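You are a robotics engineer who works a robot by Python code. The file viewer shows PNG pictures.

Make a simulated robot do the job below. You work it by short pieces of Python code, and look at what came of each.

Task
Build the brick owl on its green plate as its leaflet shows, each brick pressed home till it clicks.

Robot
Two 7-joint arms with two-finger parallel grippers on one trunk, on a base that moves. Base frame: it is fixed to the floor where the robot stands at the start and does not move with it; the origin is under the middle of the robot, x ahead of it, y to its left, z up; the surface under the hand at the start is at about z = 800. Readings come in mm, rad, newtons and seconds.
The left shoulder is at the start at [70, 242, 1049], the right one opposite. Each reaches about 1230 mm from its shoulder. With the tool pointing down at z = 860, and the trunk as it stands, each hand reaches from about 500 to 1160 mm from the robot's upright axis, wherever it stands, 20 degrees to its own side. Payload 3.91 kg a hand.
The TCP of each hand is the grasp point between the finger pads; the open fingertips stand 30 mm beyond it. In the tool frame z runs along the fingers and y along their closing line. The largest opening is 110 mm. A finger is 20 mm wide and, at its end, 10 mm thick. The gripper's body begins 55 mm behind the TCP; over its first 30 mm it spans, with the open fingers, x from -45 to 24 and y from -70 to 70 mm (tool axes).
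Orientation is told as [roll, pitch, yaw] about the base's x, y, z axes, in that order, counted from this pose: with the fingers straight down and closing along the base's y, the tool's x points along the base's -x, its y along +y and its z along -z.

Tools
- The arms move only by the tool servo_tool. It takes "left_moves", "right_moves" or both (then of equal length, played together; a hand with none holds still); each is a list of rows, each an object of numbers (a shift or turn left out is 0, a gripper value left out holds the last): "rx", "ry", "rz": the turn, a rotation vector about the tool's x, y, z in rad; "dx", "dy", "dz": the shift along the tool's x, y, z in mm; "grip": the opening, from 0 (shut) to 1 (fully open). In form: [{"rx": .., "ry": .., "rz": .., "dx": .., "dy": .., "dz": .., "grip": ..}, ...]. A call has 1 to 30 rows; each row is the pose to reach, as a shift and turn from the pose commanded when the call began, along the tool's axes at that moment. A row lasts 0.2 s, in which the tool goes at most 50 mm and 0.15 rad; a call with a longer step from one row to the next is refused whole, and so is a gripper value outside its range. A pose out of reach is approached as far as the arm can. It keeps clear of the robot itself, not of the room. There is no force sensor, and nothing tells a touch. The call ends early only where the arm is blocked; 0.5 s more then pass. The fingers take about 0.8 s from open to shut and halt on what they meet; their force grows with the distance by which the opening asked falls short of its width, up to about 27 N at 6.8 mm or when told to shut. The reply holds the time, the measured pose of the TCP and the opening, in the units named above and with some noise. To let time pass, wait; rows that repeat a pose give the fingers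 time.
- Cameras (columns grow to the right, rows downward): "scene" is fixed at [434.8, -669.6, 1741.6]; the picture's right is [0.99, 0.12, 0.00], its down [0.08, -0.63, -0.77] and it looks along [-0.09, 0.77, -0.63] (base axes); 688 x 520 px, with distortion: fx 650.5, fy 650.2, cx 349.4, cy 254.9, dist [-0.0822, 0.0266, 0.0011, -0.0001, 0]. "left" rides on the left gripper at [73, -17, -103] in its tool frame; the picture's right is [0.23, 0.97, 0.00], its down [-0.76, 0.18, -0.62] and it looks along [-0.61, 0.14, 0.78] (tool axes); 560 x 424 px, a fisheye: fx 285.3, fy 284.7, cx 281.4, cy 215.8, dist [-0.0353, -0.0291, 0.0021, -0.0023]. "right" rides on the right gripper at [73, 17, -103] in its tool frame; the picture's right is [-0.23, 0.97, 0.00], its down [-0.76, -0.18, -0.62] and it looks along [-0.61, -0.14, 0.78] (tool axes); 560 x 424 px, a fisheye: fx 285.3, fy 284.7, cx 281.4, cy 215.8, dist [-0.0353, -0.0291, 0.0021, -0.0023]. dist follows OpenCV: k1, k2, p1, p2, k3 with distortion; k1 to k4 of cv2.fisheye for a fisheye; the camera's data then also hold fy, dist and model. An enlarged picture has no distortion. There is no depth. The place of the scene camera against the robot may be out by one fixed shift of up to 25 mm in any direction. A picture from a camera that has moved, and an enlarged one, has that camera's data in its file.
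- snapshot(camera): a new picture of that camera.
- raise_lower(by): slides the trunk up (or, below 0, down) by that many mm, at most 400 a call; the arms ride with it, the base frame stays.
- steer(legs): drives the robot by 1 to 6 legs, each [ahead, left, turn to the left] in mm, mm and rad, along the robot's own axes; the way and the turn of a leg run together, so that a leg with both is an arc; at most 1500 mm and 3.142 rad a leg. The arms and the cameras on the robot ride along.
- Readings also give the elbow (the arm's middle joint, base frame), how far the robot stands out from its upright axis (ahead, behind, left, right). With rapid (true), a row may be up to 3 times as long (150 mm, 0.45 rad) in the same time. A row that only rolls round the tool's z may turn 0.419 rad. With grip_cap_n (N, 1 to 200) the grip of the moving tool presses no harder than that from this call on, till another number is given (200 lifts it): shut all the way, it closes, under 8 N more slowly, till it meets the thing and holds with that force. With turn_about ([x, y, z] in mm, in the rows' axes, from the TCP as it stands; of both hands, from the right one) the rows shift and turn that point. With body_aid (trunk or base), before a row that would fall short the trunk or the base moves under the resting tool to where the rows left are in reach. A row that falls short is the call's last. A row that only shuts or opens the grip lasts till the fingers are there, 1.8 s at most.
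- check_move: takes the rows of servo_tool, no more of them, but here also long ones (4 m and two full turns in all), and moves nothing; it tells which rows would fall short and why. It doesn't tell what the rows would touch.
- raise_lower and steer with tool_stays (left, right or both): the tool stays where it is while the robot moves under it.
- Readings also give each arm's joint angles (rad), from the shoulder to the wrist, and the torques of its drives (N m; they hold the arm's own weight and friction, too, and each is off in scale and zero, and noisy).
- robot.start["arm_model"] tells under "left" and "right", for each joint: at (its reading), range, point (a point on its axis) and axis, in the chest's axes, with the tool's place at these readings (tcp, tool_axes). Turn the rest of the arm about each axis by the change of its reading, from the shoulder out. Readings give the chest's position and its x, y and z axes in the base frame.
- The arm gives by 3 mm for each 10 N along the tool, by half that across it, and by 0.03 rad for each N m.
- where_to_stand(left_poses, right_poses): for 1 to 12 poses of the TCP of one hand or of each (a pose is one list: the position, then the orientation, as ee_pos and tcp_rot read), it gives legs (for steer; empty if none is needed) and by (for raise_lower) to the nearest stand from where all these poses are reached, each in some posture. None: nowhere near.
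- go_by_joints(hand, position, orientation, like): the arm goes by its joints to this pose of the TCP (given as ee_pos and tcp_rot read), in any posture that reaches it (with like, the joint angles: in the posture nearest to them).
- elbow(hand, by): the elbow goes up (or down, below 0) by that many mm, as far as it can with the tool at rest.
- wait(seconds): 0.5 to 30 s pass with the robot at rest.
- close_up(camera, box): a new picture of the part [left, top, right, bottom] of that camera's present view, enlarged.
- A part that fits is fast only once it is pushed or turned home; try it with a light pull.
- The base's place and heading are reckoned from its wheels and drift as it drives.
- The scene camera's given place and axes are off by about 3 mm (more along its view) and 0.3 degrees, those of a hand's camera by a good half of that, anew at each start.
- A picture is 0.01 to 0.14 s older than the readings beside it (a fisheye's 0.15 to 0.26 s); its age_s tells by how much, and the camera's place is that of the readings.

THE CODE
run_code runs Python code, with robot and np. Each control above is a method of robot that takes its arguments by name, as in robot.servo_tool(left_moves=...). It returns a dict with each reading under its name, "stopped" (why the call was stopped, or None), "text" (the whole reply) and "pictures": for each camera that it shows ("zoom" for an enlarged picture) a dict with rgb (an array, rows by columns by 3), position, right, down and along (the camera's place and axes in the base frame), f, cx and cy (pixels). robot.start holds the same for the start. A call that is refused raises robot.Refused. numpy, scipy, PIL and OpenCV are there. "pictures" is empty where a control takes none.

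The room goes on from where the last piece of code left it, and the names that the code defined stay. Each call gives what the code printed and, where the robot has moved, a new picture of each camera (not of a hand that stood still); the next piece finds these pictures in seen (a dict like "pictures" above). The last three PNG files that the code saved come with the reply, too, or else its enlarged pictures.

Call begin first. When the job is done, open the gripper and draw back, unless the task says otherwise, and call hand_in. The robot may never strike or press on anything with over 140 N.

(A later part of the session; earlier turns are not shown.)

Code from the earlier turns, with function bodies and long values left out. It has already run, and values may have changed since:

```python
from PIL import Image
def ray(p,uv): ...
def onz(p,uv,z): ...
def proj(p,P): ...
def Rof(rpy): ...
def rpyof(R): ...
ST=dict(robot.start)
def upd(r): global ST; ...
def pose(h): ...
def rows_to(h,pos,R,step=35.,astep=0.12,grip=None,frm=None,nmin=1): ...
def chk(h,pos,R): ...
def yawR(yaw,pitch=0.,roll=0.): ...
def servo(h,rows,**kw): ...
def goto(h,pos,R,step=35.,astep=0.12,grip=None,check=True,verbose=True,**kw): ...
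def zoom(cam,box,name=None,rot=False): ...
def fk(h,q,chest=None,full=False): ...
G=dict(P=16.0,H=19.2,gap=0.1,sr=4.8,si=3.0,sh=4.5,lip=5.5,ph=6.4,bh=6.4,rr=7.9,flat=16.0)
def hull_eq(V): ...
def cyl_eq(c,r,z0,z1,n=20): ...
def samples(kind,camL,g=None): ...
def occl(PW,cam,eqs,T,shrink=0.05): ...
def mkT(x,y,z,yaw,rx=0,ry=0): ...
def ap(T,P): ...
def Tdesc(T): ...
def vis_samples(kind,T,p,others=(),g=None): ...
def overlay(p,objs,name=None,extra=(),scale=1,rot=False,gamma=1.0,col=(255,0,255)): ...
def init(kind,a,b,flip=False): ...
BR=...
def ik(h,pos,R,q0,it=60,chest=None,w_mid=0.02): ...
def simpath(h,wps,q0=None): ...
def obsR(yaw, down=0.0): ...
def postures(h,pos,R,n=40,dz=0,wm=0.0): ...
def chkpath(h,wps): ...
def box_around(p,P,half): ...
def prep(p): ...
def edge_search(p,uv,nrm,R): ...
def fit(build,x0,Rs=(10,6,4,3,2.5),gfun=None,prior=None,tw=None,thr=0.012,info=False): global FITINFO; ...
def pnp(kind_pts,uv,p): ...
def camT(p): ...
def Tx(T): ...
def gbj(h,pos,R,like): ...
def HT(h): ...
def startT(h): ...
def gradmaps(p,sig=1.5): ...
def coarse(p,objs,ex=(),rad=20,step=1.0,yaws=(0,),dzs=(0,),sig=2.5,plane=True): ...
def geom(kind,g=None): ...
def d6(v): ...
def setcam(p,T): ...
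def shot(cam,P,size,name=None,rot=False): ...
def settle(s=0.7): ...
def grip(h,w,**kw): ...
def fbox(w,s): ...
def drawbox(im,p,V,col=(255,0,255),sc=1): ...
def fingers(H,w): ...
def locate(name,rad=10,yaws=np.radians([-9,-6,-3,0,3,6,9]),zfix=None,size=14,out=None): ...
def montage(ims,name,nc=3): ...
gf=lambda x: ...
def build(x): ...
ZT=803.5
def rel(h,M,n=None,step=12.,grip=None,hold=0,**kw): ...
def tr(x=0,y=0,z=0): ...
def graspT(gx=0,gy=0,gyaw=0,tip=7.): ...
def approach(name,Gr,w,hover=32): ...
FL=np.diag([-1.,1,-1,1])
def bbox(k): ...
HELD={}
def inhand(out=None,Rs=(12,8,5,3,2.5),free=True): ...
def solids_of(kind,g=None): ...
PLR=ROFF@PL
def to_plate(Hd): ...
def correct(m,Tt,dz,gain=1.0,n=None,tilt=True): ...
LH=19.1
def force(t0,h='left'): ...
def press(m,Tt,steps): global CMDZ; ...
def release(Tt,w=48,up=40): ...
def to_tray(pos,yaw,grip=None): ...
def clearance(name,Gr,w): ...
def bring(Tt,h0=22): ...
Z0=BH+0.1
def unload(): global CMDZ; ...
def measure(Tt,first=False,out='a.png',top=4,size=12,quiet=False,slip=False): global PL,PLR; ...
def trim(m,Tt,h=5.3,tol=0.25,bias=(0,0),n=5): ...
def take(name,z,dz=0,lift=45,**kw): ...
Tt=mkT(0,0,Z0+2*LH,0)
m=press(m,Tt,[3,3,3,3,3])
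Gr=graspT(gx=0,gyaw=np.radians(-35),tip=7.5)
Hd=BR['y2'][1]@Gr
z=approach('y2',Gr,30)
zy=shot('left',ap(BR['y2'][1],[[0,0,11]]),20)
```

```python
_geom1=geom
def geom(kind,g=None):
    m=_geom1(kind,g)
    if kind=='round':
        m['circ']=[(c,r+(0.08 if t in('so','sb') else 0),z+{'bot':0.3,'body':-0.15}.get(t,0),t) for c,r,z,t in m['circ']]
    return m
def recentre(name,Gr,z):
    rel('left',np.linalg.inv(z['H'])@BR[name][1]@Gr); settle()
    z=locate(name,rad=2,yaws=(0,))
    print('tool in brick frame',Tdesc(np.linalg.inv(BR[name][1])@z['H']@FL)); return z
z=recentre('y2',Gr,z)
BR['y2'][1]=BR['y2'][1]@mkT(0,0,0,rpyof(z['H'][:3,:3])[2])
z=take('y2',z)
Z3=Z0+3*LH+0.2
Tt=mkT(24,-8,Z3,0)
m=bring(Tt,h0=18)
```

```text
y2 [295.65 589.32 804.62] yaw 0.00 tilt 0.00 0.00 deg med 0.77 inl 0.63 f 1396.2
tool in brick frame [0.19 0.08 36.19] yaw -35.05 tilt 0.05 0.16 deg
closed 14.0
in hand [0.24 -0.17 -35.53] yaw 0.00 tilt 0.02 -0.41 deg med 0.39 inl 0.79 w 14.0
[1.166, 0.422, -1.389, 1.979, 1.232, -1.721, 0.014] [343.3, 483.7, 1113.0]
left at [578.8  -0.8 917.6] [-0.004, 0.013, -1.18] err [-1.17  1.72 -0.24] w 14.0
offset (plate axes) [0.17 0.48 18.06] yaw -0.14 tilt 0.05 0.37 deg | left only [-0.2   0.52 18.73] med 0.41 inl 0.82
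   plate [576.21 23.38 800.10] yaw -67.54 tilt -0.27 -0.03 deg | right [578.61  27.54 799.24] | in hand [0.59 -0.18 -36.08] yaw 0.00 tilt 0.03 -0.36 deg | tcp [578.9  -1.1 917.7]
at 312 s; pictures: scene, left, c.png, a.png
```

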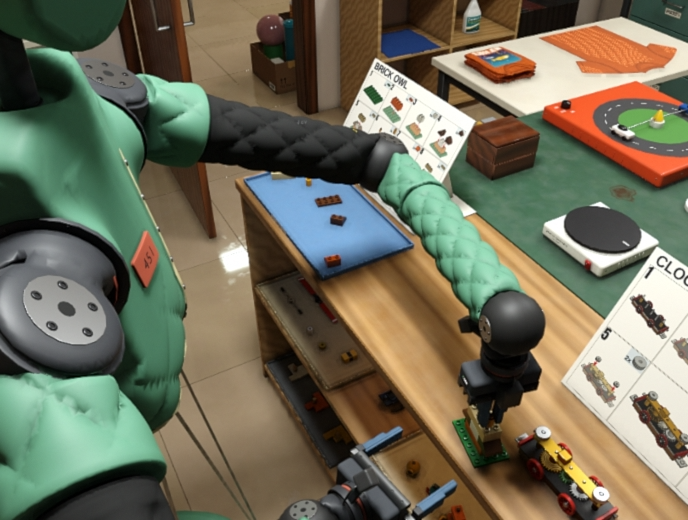

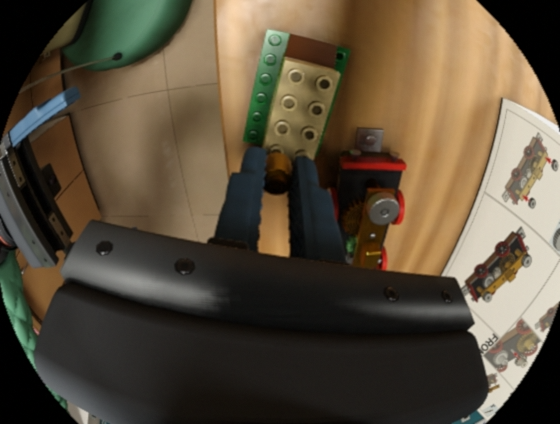

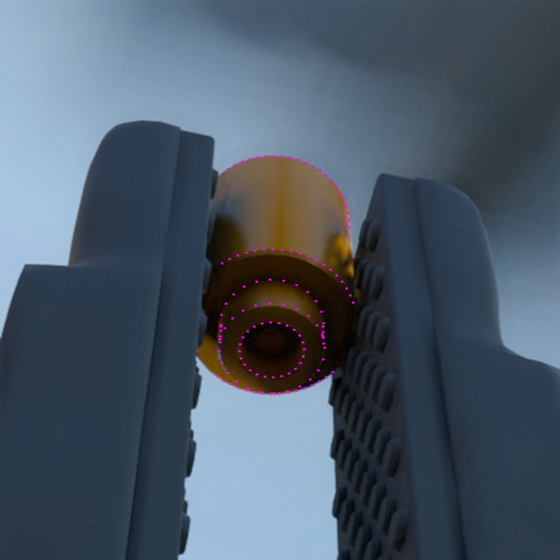

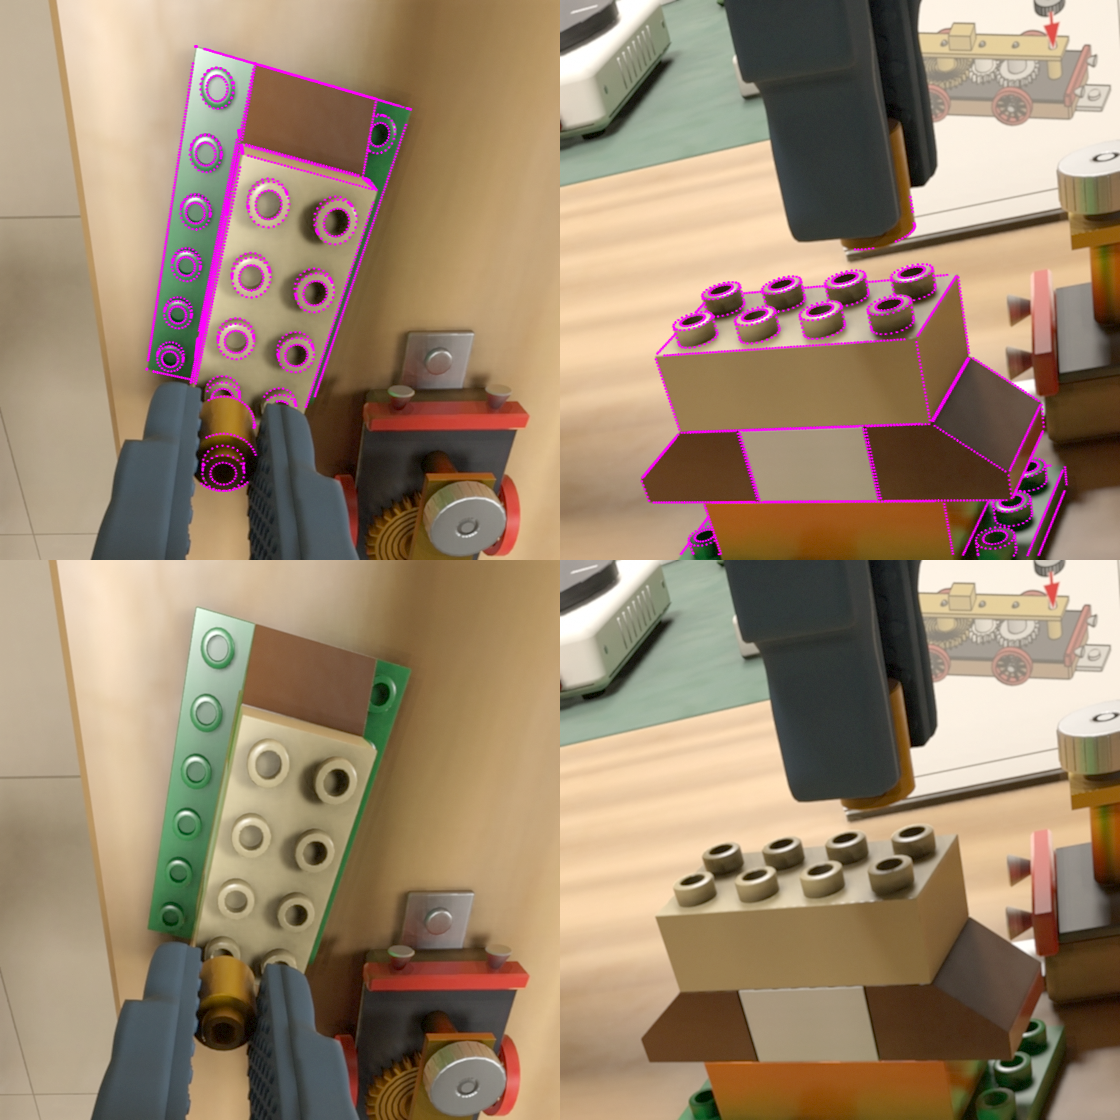

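```python
correct(m,Tt,8); m=measure(Tt,top=1)
_measure=measure
def measure(Tt,**kw):
    kw.setdefault('top',TOP); return _measure(Tt,**kw)
TOP=1
m=trim(m,Tt,tol=0.35)
CMDZ=m['Ew'][2,3]; TQ0=np.array(ST['left_joint torques'])
if np.abs(m['Ew'][:2,3]).max()<0.5: m=press(m,Tt,[2.5,2.5,2.5])
```

```text
offset (plate axes) [0.43 0.41 7.94] yaw -0.05 tilt 0.27 -0.03 deg | left only [0.23 0.21 8.33] med 0.41 inl 0.81
   plate [576.39 23.51 801.20] yaw -67.57 tilt -0.13 -0.07 deg | right [578.79  27.93 799.14] | in hand [0.76 0.00 -36.37] yaw 0.00 tilt 0.03 -0.24 deg | tcp [577.7  -0.8 908.2]
offset (plate axes) [-0.61 -0.03 6.12] yaw -0.09 tilt -0.26 0.33 deg | left only [-0.57 -0.02  6.2 ] med 0.41 inl 0.81
offset (plate axes) [0.06 -0.07 5.66] yaw -0.09 tilt -0.22 0.39 deg | left only [ 0.03 -0.08  5.8 ] med 0.41 inl 0.82
commanded height 3.2 force [-0.11  0.03  0.03]
offset (plate axes) [0.13 0.22 3.40] yaw 0.28 tilt -0.09 0.41 deg | left only [0.07 0.2  3.53] med 0.42 inl 0.80
   plate [576.26 22.92 800.59] yaw -67.98 tilt -0.23 -0.03 deg | right [577.75  28.07 799.18] | in hand [0.73 0.06 -36.47] yaw 0.00 tilt 0.17 0.04 deg | tcp [577.9  -1.4 903.7]
commanded height 0.7 force [ 0.3   0.46 -3.68]
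offset (plate axes) [0.12 0.27 2.54] yaw 0.23 tilt -0.08 0.39 deg | left only [0.12 0.29 2.56] med 0.43 inl 0.80
   plate [576.14 23.16 799.80] yaw -67.93 tilt -0.19 -0.00 deg | right [578.01  28.24 799.11] | in hand [0.73 0.06 -36.53] yaw 0.00 tilt 0.22 0.08 deg | tcp [578.   -0.6 902.6]
commanded height -1.8 force [ 0.26  0.56 -4.45]
offset (plate axes) [0.21 0.21 -0.53] yaw 0.16 tilt -0.04 0.52 deg | left only [ 0.18  0.26 -0.43] med 0.41 inl 0.83
   plate [575.73 23.22 801.88] yaw -67.83 tilt -0.19 -0.11 deg | right [578.19  28.23 799.17] | in hand [0.74 0.03 -36.56] yaw 0.00 tilt 0.26 0.13 deg | tcp [578.3  -0.7 900.3]
at 321 s; pictures: scene, left, a.png
```

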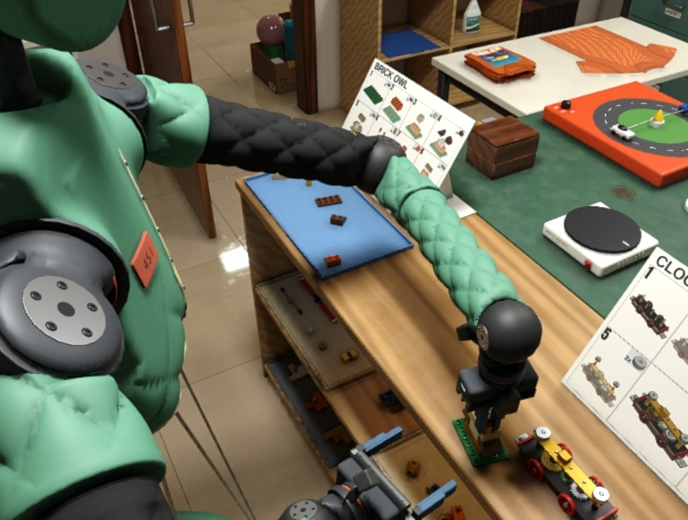

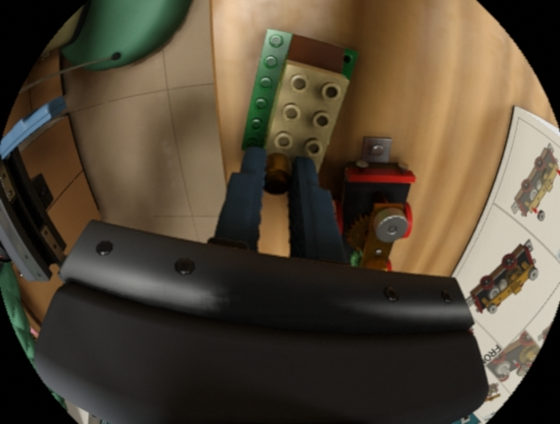

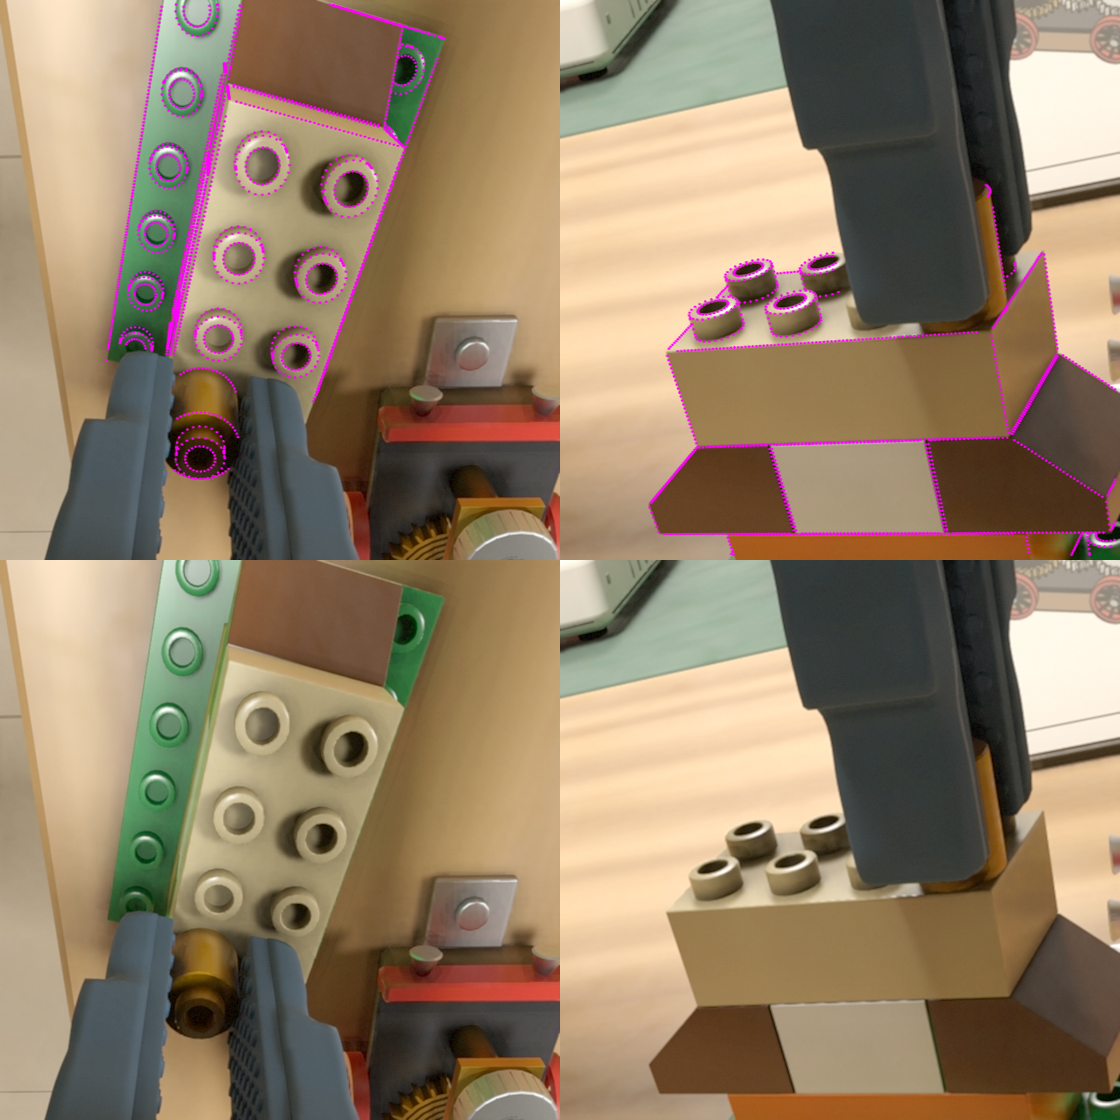

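```python
m=press(m,Tt,[2.5])
unload(); release(Tt,w=30)
zz=shot('right',ap(PLR,[[0,0,55]]),55,'b.png')
Gr=graspT(gx=0,gyaw=np.radians(30),tip=8)
BR['y1'][1][:2,3]+=[-0.7,-0.7]
Hd=BR['y1'][1]@Gr
clearance('y1',Gr,30)
to_tray([Hd[0,3],Hd[1,3],930],rpyof(Hd[:3,:3])[2])
z=approach('y1',Gr,30)
```

```text
commanded height -4.3 force [ 1.22  0.08 -9.92]
offset (plate axes) [0.21 0.24 -0.55] yaw 0.15 tilt -0.02 0.55 deg | left only [ 0.18  0.25 -0.49] med 0.40 inl 0.82
   plate [575.83 23.18 801.80] yaw -67.83 tilt -0.19 -0.10 deg | right [578.45  28.54 799.03] | in hand [0.76 0.05 -36.58] yaw 0.00 tilt 0.28 0.17 deg | tcp [578.4  -0.7 900.2]
unloaded [-1.08  0.83 -1.32]
y1 yaw 30 {'rim': 64.2, 't14': 19.7, 'sA': 18.1}
left at [153.7 770.1 930. ] [-0.002, 0.001, 0.528] err [ 0.93 -1.19  0.  ] w 30.2
[0.827, 1.813, -1.342, 1.915, 1.562, -1.044, 0.351] [-271.0, 653.1, 1372.2]
left at [152.1 772.1 872.6] [-0.002, 0.001, 0.526] err [-0.67  0.81 -0.9 ] w 30.2
y1 [152.04 770.96 805.56] yaw 0.00 tilt 0.00 0.00 deg med 0.63 inl 0.78 f 1604.7
y1 [151.96 769.74 806.17] yaw 0.00 tilt 0.00 0.00 deg med 0.40 inl 0.79 f 1472.7
y1 [151.61 770.20 806.11] yaw 0.00 tilt 0.00 0.00 deg med 0.44 inl 0.78 f 1349.4
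tool in brick frame [0.03 -0.17 36.89] yaw 29.63 tilt 0.35 -0.03 deg reading [151.5 770.6 842.6]
at 339 s; pictures: scene, left, b.png, a.png
```

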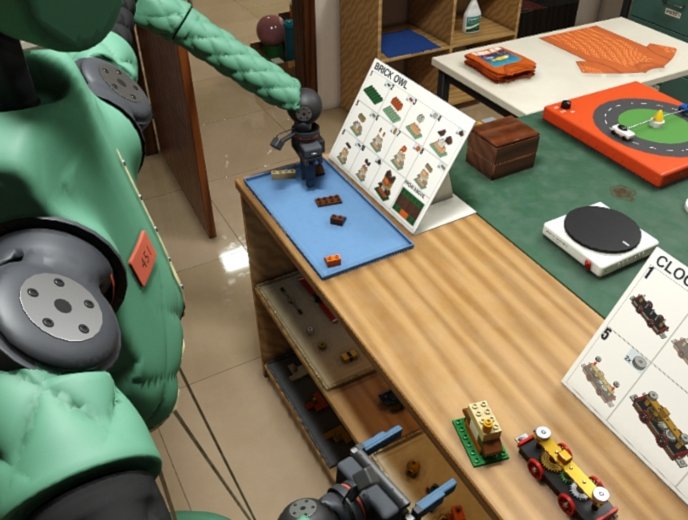

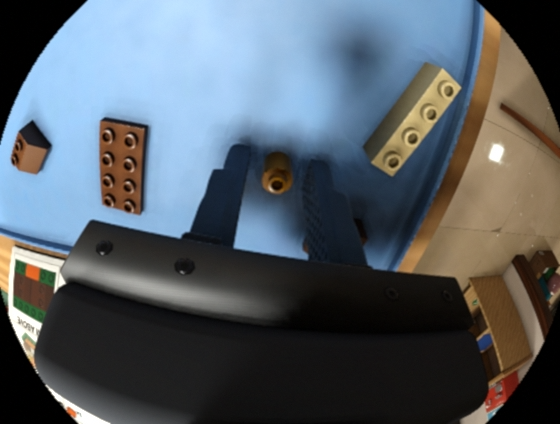

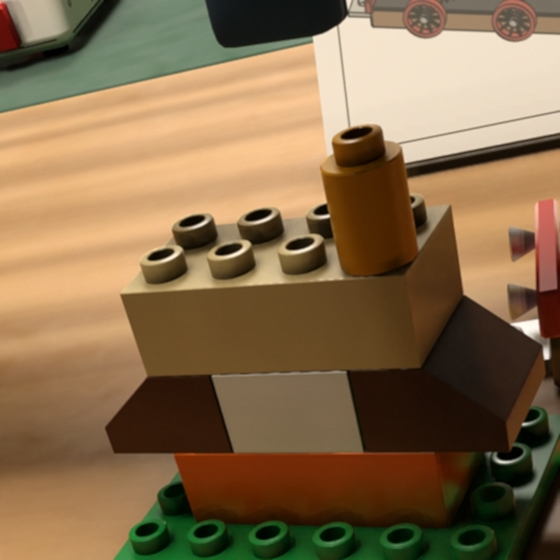

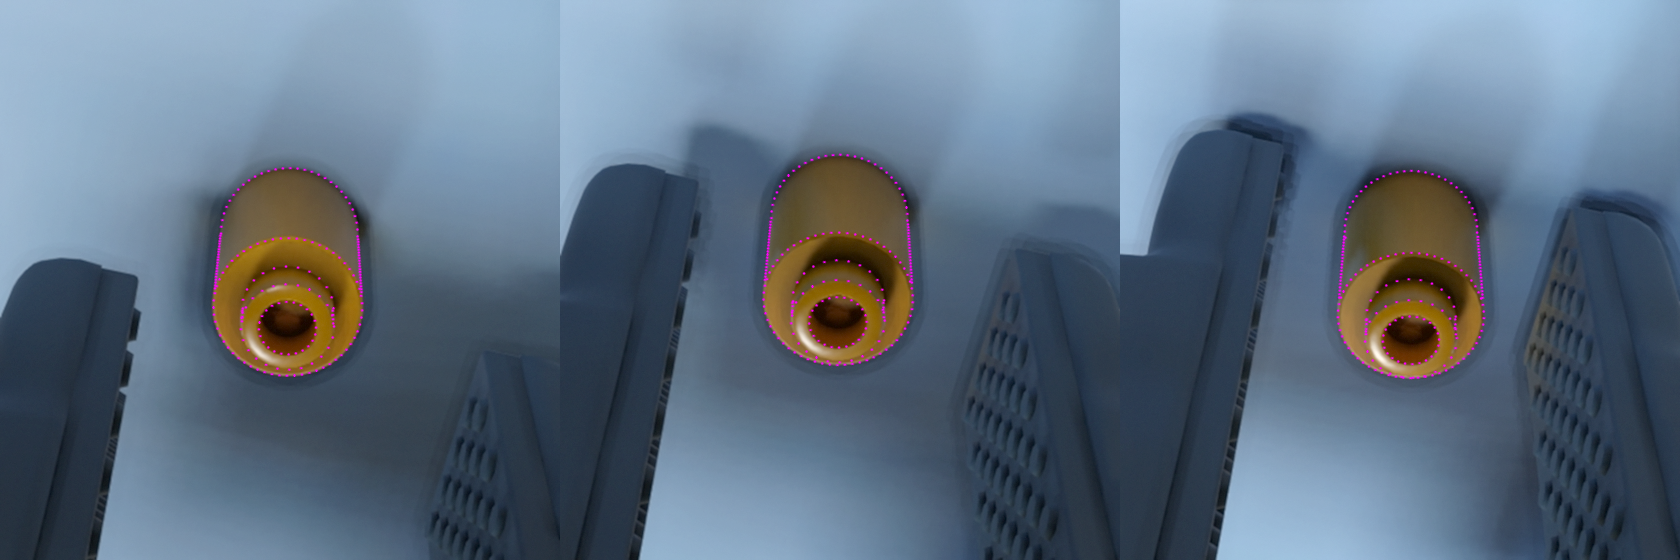

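```python
G['rr']=7.73
BR['y1'][1][2,3]=ZT; z=locate('y1',rad=3)
print('tool in brick frame',Tdesc(np.linalg.inv(BR['y1'][1])@z['H']@FL))
BR['y1'][1]=BR['y1'][1]@mkT(0,0,0,rpyof(z['H'][:3,:3])[2])
z=take('y1',z)
Tt=mkT(-24,-8,Z3,0); TOP=2
m=bring(Tt,h0=18)
correct(m,Tt,8); m=measure(Tt)
m=trim(m,Tt,tol=0.35)
```

```text
y1 [152.34 770.90 804.48] yaw 0.00 tilt 0.00 0.00 deg med 0.38 inl 0.78 f 1384.2
tool in brick frame [-0.70 -0.88 38.52] yaw 29.63 tilt 0.35 -0.03 deg
closed 14.2
in hand [0.72 -0.04 -37.83] yaw -0.00 tilt -0.22 0.29 deg med 0.39 inl 0.78 w 14.2
[1.121, 0.518, -1.332, 2.059, 1.215, -1.742, -0.028] [302.7, 517.9, 1098.2]
left at [559.3  42.1 919.4] [-0.001, -0.012, -1.185] err [ 0.08 -1.44 -1.86] w 14.2
offset (plate axes) [0.79 -0.52 19.95] yaw -0.04 tilt -0.15 -0.54 deg | left only [ 1.24 -0.34 19.2 ] med 0.44 inl 0.80
   plate [576.58 22.95 799.71] yaw -67.90 tilt -0.10 0.10 deg | right [579.23  27.12 798.72] | in hand [0.40 -0.18 -37.26] yaw -0.00 tilt -0.21 0.23 deg | tcp [559.2  42.1 919.5]
offset (plate axes) [-0.21 0.03 8.76] yaw -0.13 tilt -0.08 -0.22 deg | left only [-0.32  0.    9.07] med 0.44 inl 0.77
   plate [577.26 23.76 799.59] yaw -67.69 tilt -0.10 0.31 deg | right [579.29  27.08 798.72] | in hand [0.52 -0.14 -37.50] yaw -0.00 tilt -0.19 0.24 deg | tcp [560.2  43.5 908.6]
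offset (plate axes) [0.61 0.02 6.06] yaw -0.15 tilt -0.07 -0.20 deg | left only [ 0.52 -0.    6.33] med 0.44 inl 0.79
offset (plate axes) [-0.01 -0.49 5.49] yaw -0.11 tilt -0.06 -0.17 deg | left only [-0.04 -0.58  5.55] med 0.46 inl 0.80
offset (plate axes) [-0.00 0.67 5.10] yaw -0.16 tilt -0.05 -0.13 deg | left only [0.07 0.67 5.03] med 0.45 inl 0.79
offset (plate axes) [0.45 -0.27 5.64] yaw -0.14 tilt -0.05 -0.18 deg | left only [ 0.42 -0.27  5.74] med 0.44 inl 0.79
offset (plate axes) [0.11 -0.09 5.22] yaw -0.17 tilt -0.05 -0.19 deg | left only [ 0.2  -0.05  5.15] med 0.45 inl 0.79
at 361 s; pictures: scene, left, c.png, a.png
```

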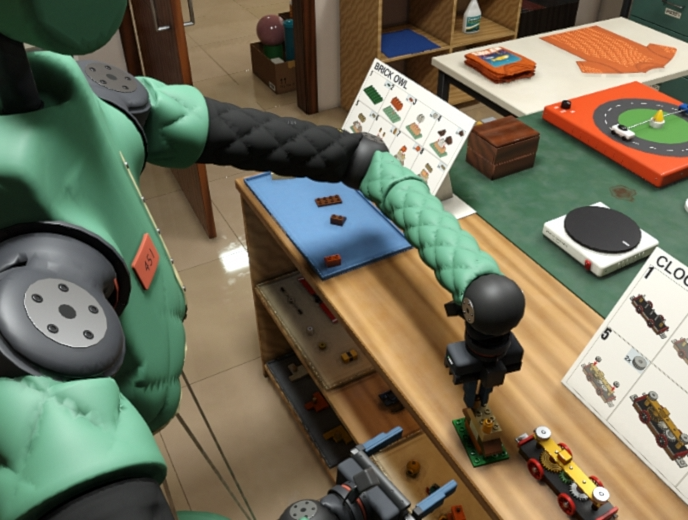

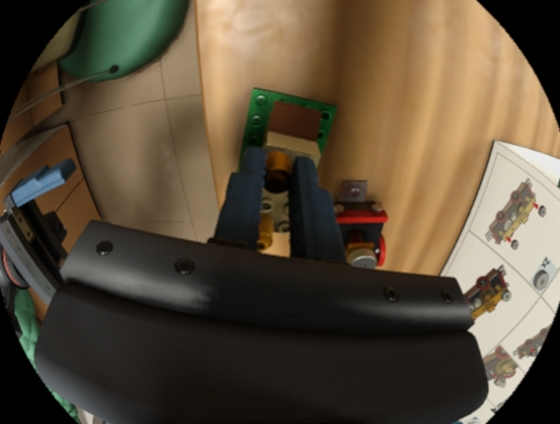

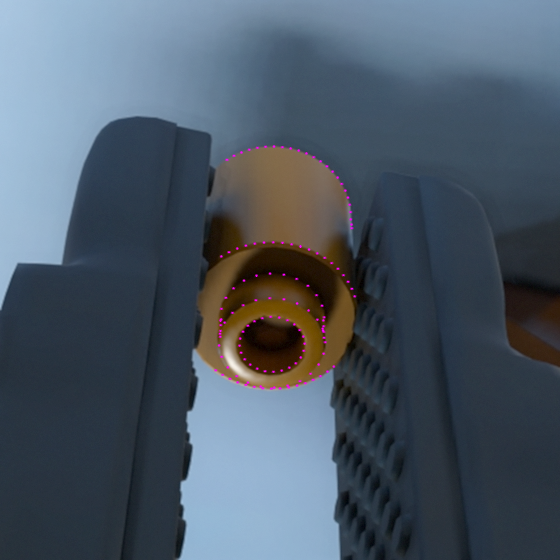

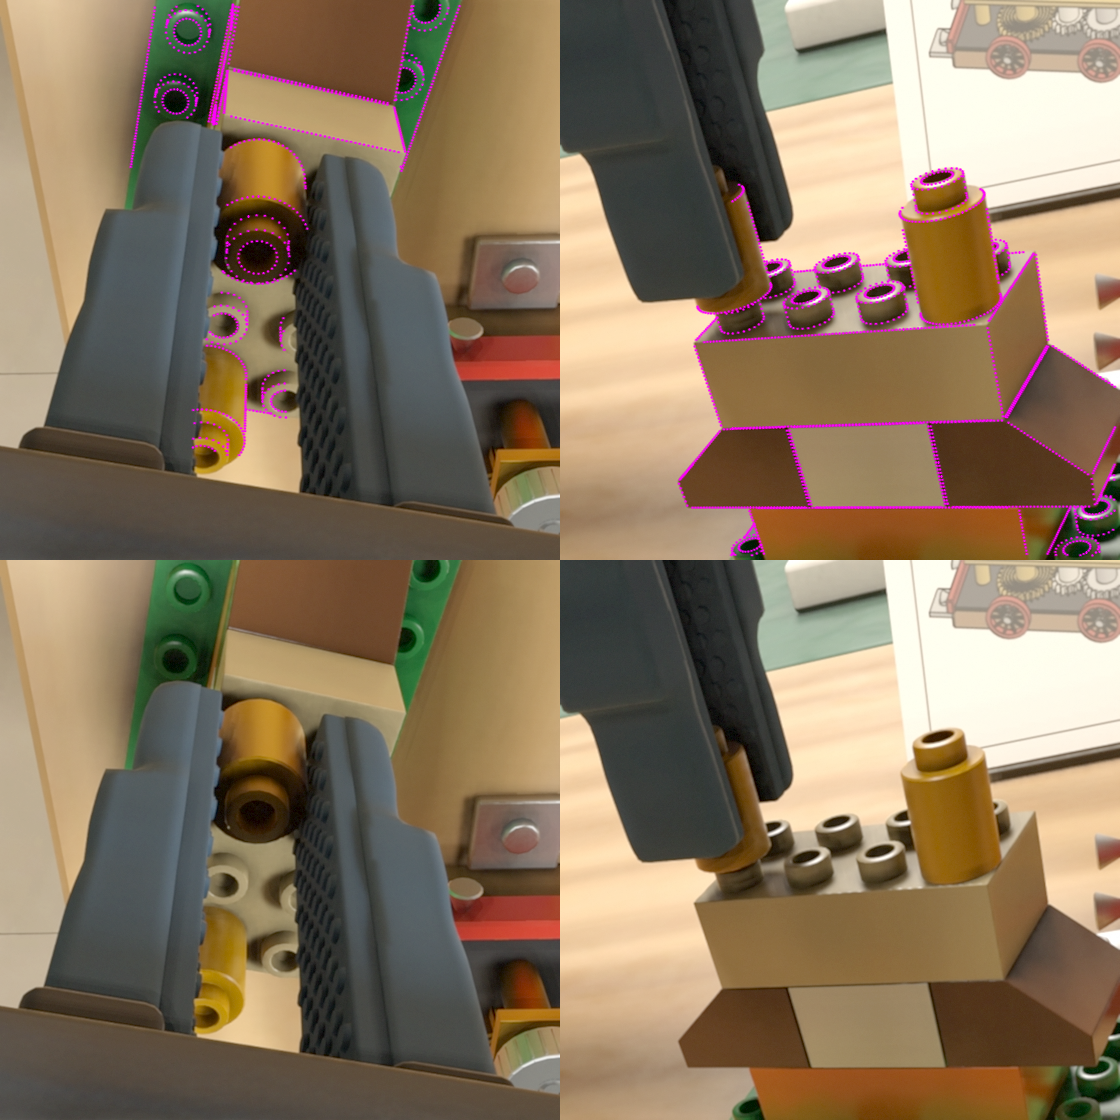

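```python
CMDZ=m['Ew'][2,3]; TQ0=np.array(ST['left_joint torques'])
m=press(m,Tt,[2.5,2.5,2.5,2.5])
```

```text
commanded height 2.7 force [ 0.69  0.24 -1.02]
offset (plate axes) [-0.06 0.12 3.04] yaw 0.14 tilt 0.03 0.19 deg | left only [-0.08  0.13  3.25] med 0.48 inl 0.77
   plate [576.43 24.28 799.61] yaw -68.06 tilt -0.00 0.42 deg | right [579.12  27.15 798.85] | in hand [0.66 -0.04 -37.75] yaw -0.00 tilt -0.11 0.25 deg | tcp [560.5  44.7 903.8]
commanded height 0.2 force [ 0.62  0.52 -4.75]
offset (plate axes) [-0.05 0.17 2.21] yaw 0.13 tilt 0.09 0.25 deg | left only [-0.07  0.15  2.19] med 0.43 inl 0.79
   plate [577.46 24.27 799.55] yaw -68.02 tilt -0.10 0.27 deg | right [579.11  27.4  798.75] | in hand [0.67 -0.02 -37.71] yaw -0.00 tilt -0.07 0.21 deg | tcp [560.3  44.8 901.9]
commanded height -2.3 force [ 0.75  0.34 -5.81]
offset (plate axes) [0.09 0.16 -0.63] yaw 0.08 tilt 0.12 0.30 deg | left only [ 0.02  0.2  -0.34] med 0.42 inl 0.79
   plate [577.09 23.86 799.53] yaw -68.00 tilt -0.10 0.24 deg | right [579.22  27.49 798.78] | in hand [0.76 -0.03 -37.95] yaw -0.00 tilt -0.05 0.25 deg | tcp [560.4  43.5 900.7]
commanded height -4.8 force [  1.25  -0.3  -11.72]
offset (plate axes) [0.13 0.13 -0.78] yaw 0.11 tilt 0.14 0.31 deg | left only [ 0.16  0.17 -0.73] med 0.42 inl 0.78
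   plate [577.08 23.91 799.67] yaw -68.03 tilt -0.10 0.26 deg | right [579.25  27.61 798.67] | in hand [0.76 -0.06 -37.97] yaw -0.00 tilt -0.03 0.28 deg | tcp [560.4  43.5 900.7]
at 366 s; pictures: scene, left, a.png
```

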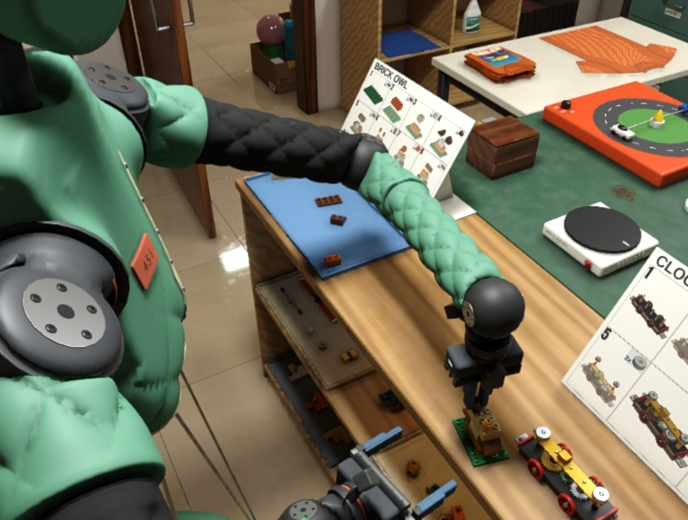

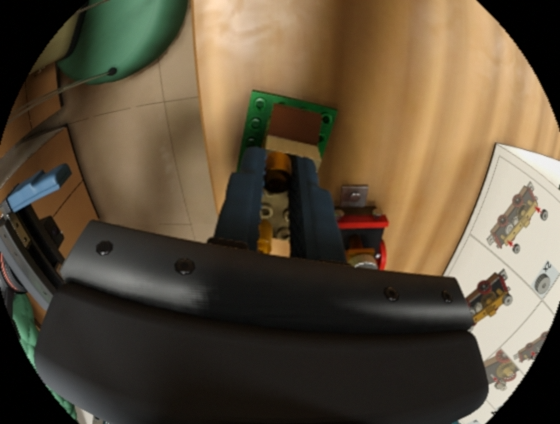

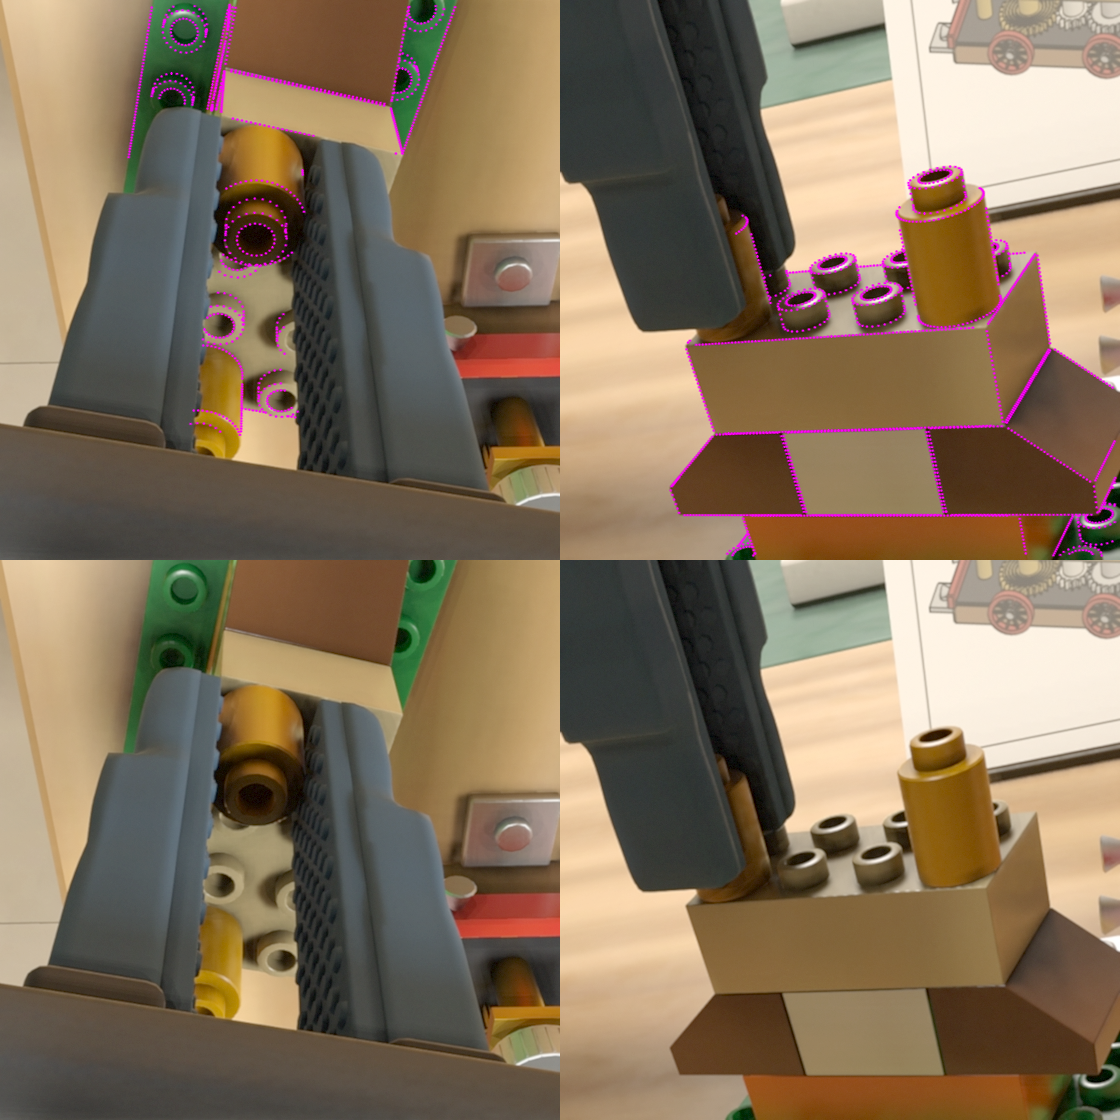

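```python
unload(); release(Tt,w=30)
zz=shot('right',ap(PLR,[[0,0,55]]),55,'b.png')
Gr=graspT(gx=-8,gyaw=np.pi/2,tip=19.4)
Hd=BR['os'][1]@Gr; print(np.degrees(rpyof(Hd[:3,:3])))
to_tray([Hd[0,3],Hd[1,3],930],rpyof(Hd[:3,:3])[2])
z=approach('os',Gr,24)
```

```text
unloaded [ 0.08 -0.5  -1.25]
[   0.      0.   -154.85]
left at [266.1 455.4 929.5] [0.002, 0.004, -2.704] err [ 1.56  2.15 -0.5 ] w 30.4
[0.941, 1.51, -1.382, 2.37, 1.213, -1.288, -2.1] [-153.5, 693.8, 1271.8]
left at [263.3 453.3 882.9] [0.001, -0.007, -2.705] err [-1.24  0.05 -2.  ] w 24.4
os [260.90 460.42 803.48] yaw 115.06 tilt 0.00 0.00 deg med 0.45 inl 0.88 f 1374.1
os [261.11 460.78 803.59] yaw 115.02 tilt 0.00 0.00 deg med 0.48 inl 0.85 f 1299.7
os [261.08 460.16 803.94] yaw 115.06 tilt 0.00 0.00 deg med 0.44 inl 0.79 f 1197.5
tool in brick frame [-8.46 0.25 49.44] yaw 89.95 tilt -0.28 -0.31 deg reading [263.7 452.2 852.5]
at 382 s; pictures: scene, left, b.png, a.png
```

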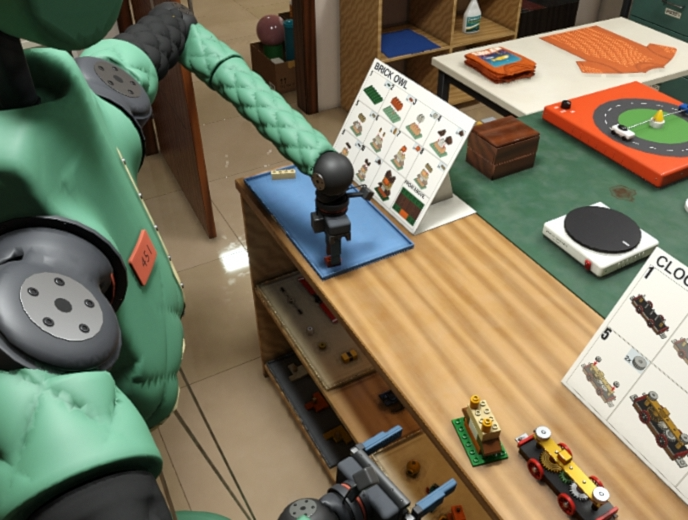

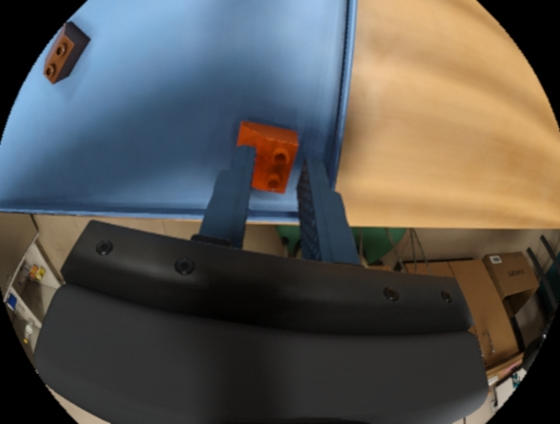

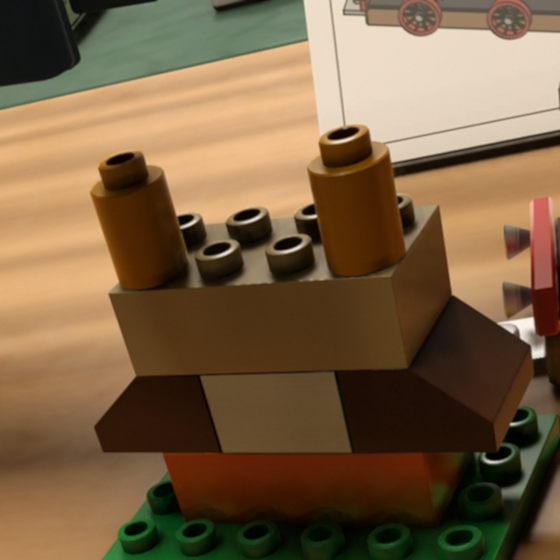

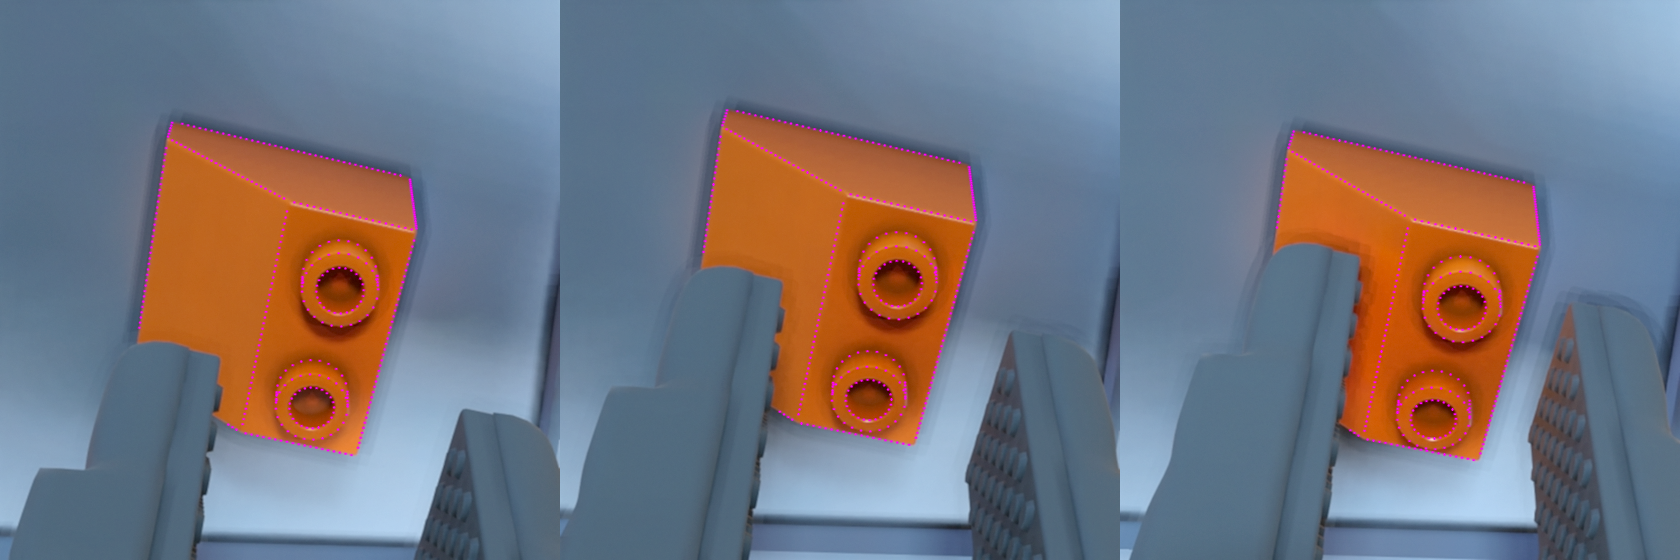

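```python
rel('left',tr(0,0,-2)); grip('left',12.5); settle(); TQ0=np.array(ST['left_joint torques'])
for dz in(0,1.5,1.2):
    if dz: rel('left',tr(0,0,dz)); settle()
    z=locate('os',rad=2,yaws=(0,))
    print('tool in brick frame',Tdesc(np.linalg.inv(BR['os'][1])@z['H']@FL),force(TQ0),ST['left_grip_width'])
Image.fromarray(z['ov']).save('a.png')
```

```text
os [260.65 460.55 804.10] yaw 115.05 tilt 0.00 0.00 deg med 0.39 inl 0.84 f 1219.6
tool in brick frame [-8.48 -0.01 51.71] yaw 90.07 tilt -0.18 -0.36 deg [0. 0. 0.] 12.7
os [260.29 459.93 803.98] yaw 115.19 tilt 0.00 0.00 deg med 0.34 inl 0.79 f 1200.1
tool in brick frame [-8.44 0.39 50.10] yaw 89.88 tilt -0.19 -0.38 deg [ 0.5  -0.   -0.44] 12.7
os [260.27 460.01 803.97] yaw 115.04 tilt 0.00 0.00 deg med 0.34 inl 0.80 f 1202.6
tool in brick frame [-8.50 0.46 49.95] yaw 90.00 tilt -0.25 -0.27 deg [-0.4  -0.74 -4.53] 12.7
at 386 s; pictures: scene, left, a.png
```

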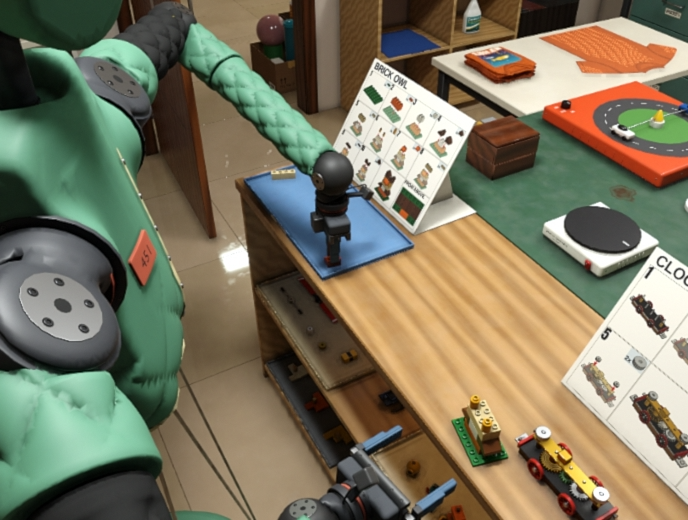

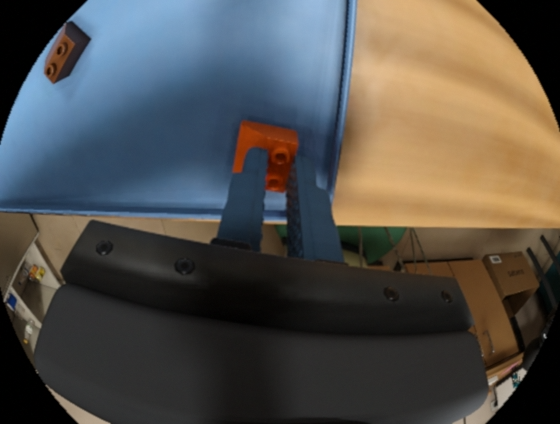

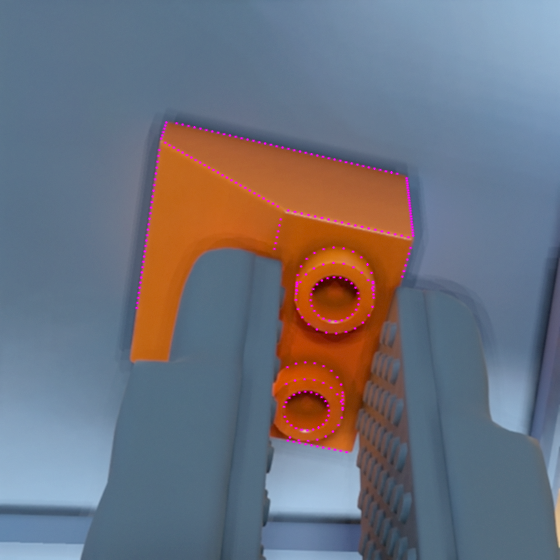

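```python
k,T=BR['os']; Th=np.linalg.inv(z['H'])@T; HELD.update(name='os',kind=k,T=Th)
servo('left',[dict(grip=0.0)]); settle(0.5); print('closed',ST['left_grip_width'])
z=inhand()
rel('left',tr(0,0,-10),step=4); settle()
z2=inhand()
montage([z['ov'],z2['ov']],'a.png')
```

```text
closed 8.7
in hand [-0.73 -8.16 -50.17] yaw -90.04 tilt -1.36 -0.25 deg med 0.24 inl 0.78 w 8.7
in hand [-0.79 -8.16 -50.07] yaw -90.07 tilt -1.41 -0.28 deg med 0.26 inl 0.76 w 8.7
at 389 s; pictures: scene, left, a.png
```

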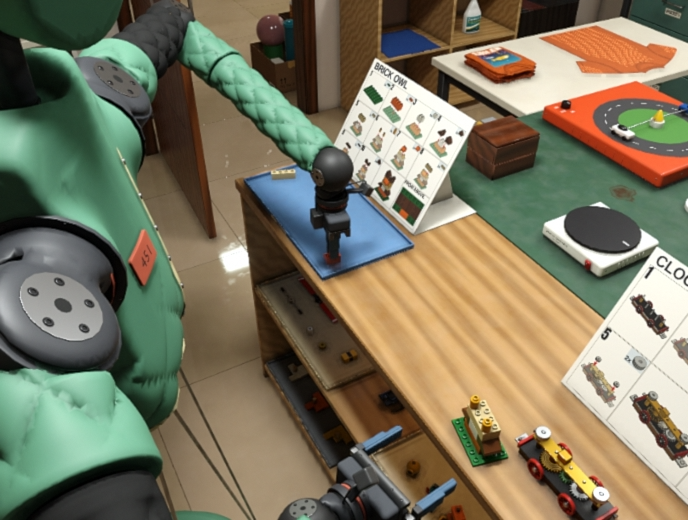

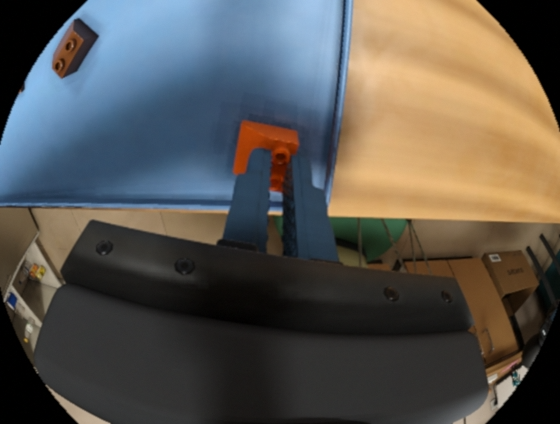

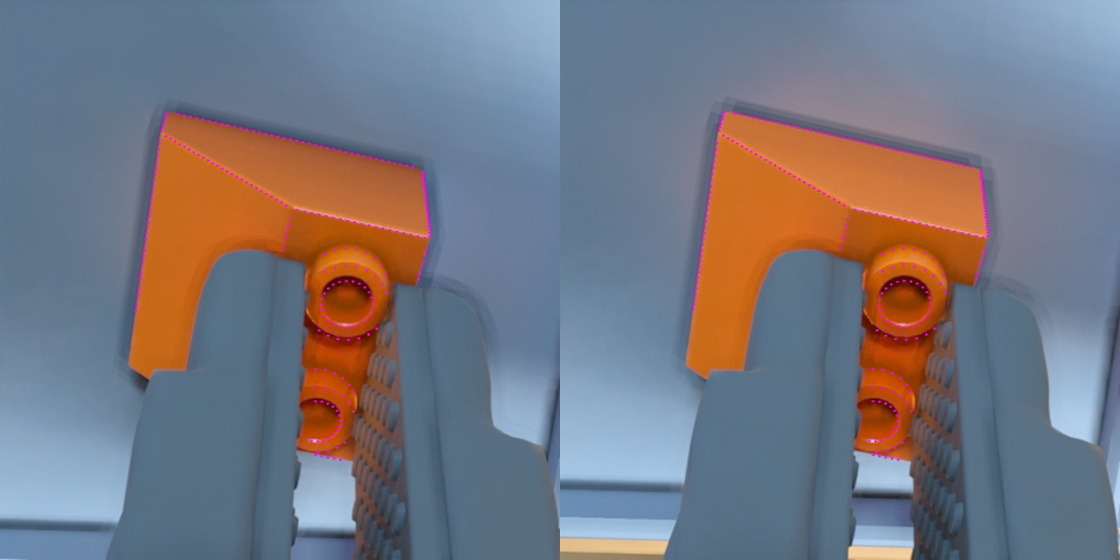

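```python
Th0=Th.copy(); Th0[1,3]-=0.4*np.sign(Th0[1,3])
H=z2['H']; ex=[fingers(H,8.7)]
x=fit(lambda x:[(z2,[('slope',H@Th0@d6(x))],ex)],np.zeros(6),Rs=(6,4,3,2.5),prior=lambda x:x[3:5]*1500,info=True)
HELD['T']=Th0@d6(x); print(Tdesc(FL@HELD['T']))
overlay(z2,[('slope',H@HELD['T'])],'c.png',extra=ex,gamma=0.8)
rel('left',tr(0,0,-40),step=10); BR.pop('os')
Tt=mkT(0,-16,Z3-0.1,-np.pi/2); TOP=3
m=bring(Tt,h0=33)
```

```text
n 238 med 0.26 px inl 0.82
[-0.72 -8.09 -49.88] yaw -89.86 tilt -0.28 0.25 deg
[1.122, 0.466, -1.332, 2.016, 1.208, -1.756, -0.026] [320.1, 499.6, 1091.8]
left at [571.7  18.4 945. ] [-0.007, 0.003, -1.189] err [ 1.1  -1.64 -1.08] w 8.7
offset (plate axes) [2.94 1.68 32.12] yaw -0.04 tilt -0.03 0.13 deg | left only [ 3.17  1.68 31.54] med 0.45 inl 0.80
   plate [575.83 23.80 800.43] yaw -67.92 tilt -0.18 0.08 deg | right [577.59  28.47 800.98] | in hand [-0.83 -7.99 -49.73] yaw -89.82 tilt -0.12 0.21 deg | tcp [571.8  18.2 945.2]
at 398 s; pictures: scene, left, c.png, a.png
```

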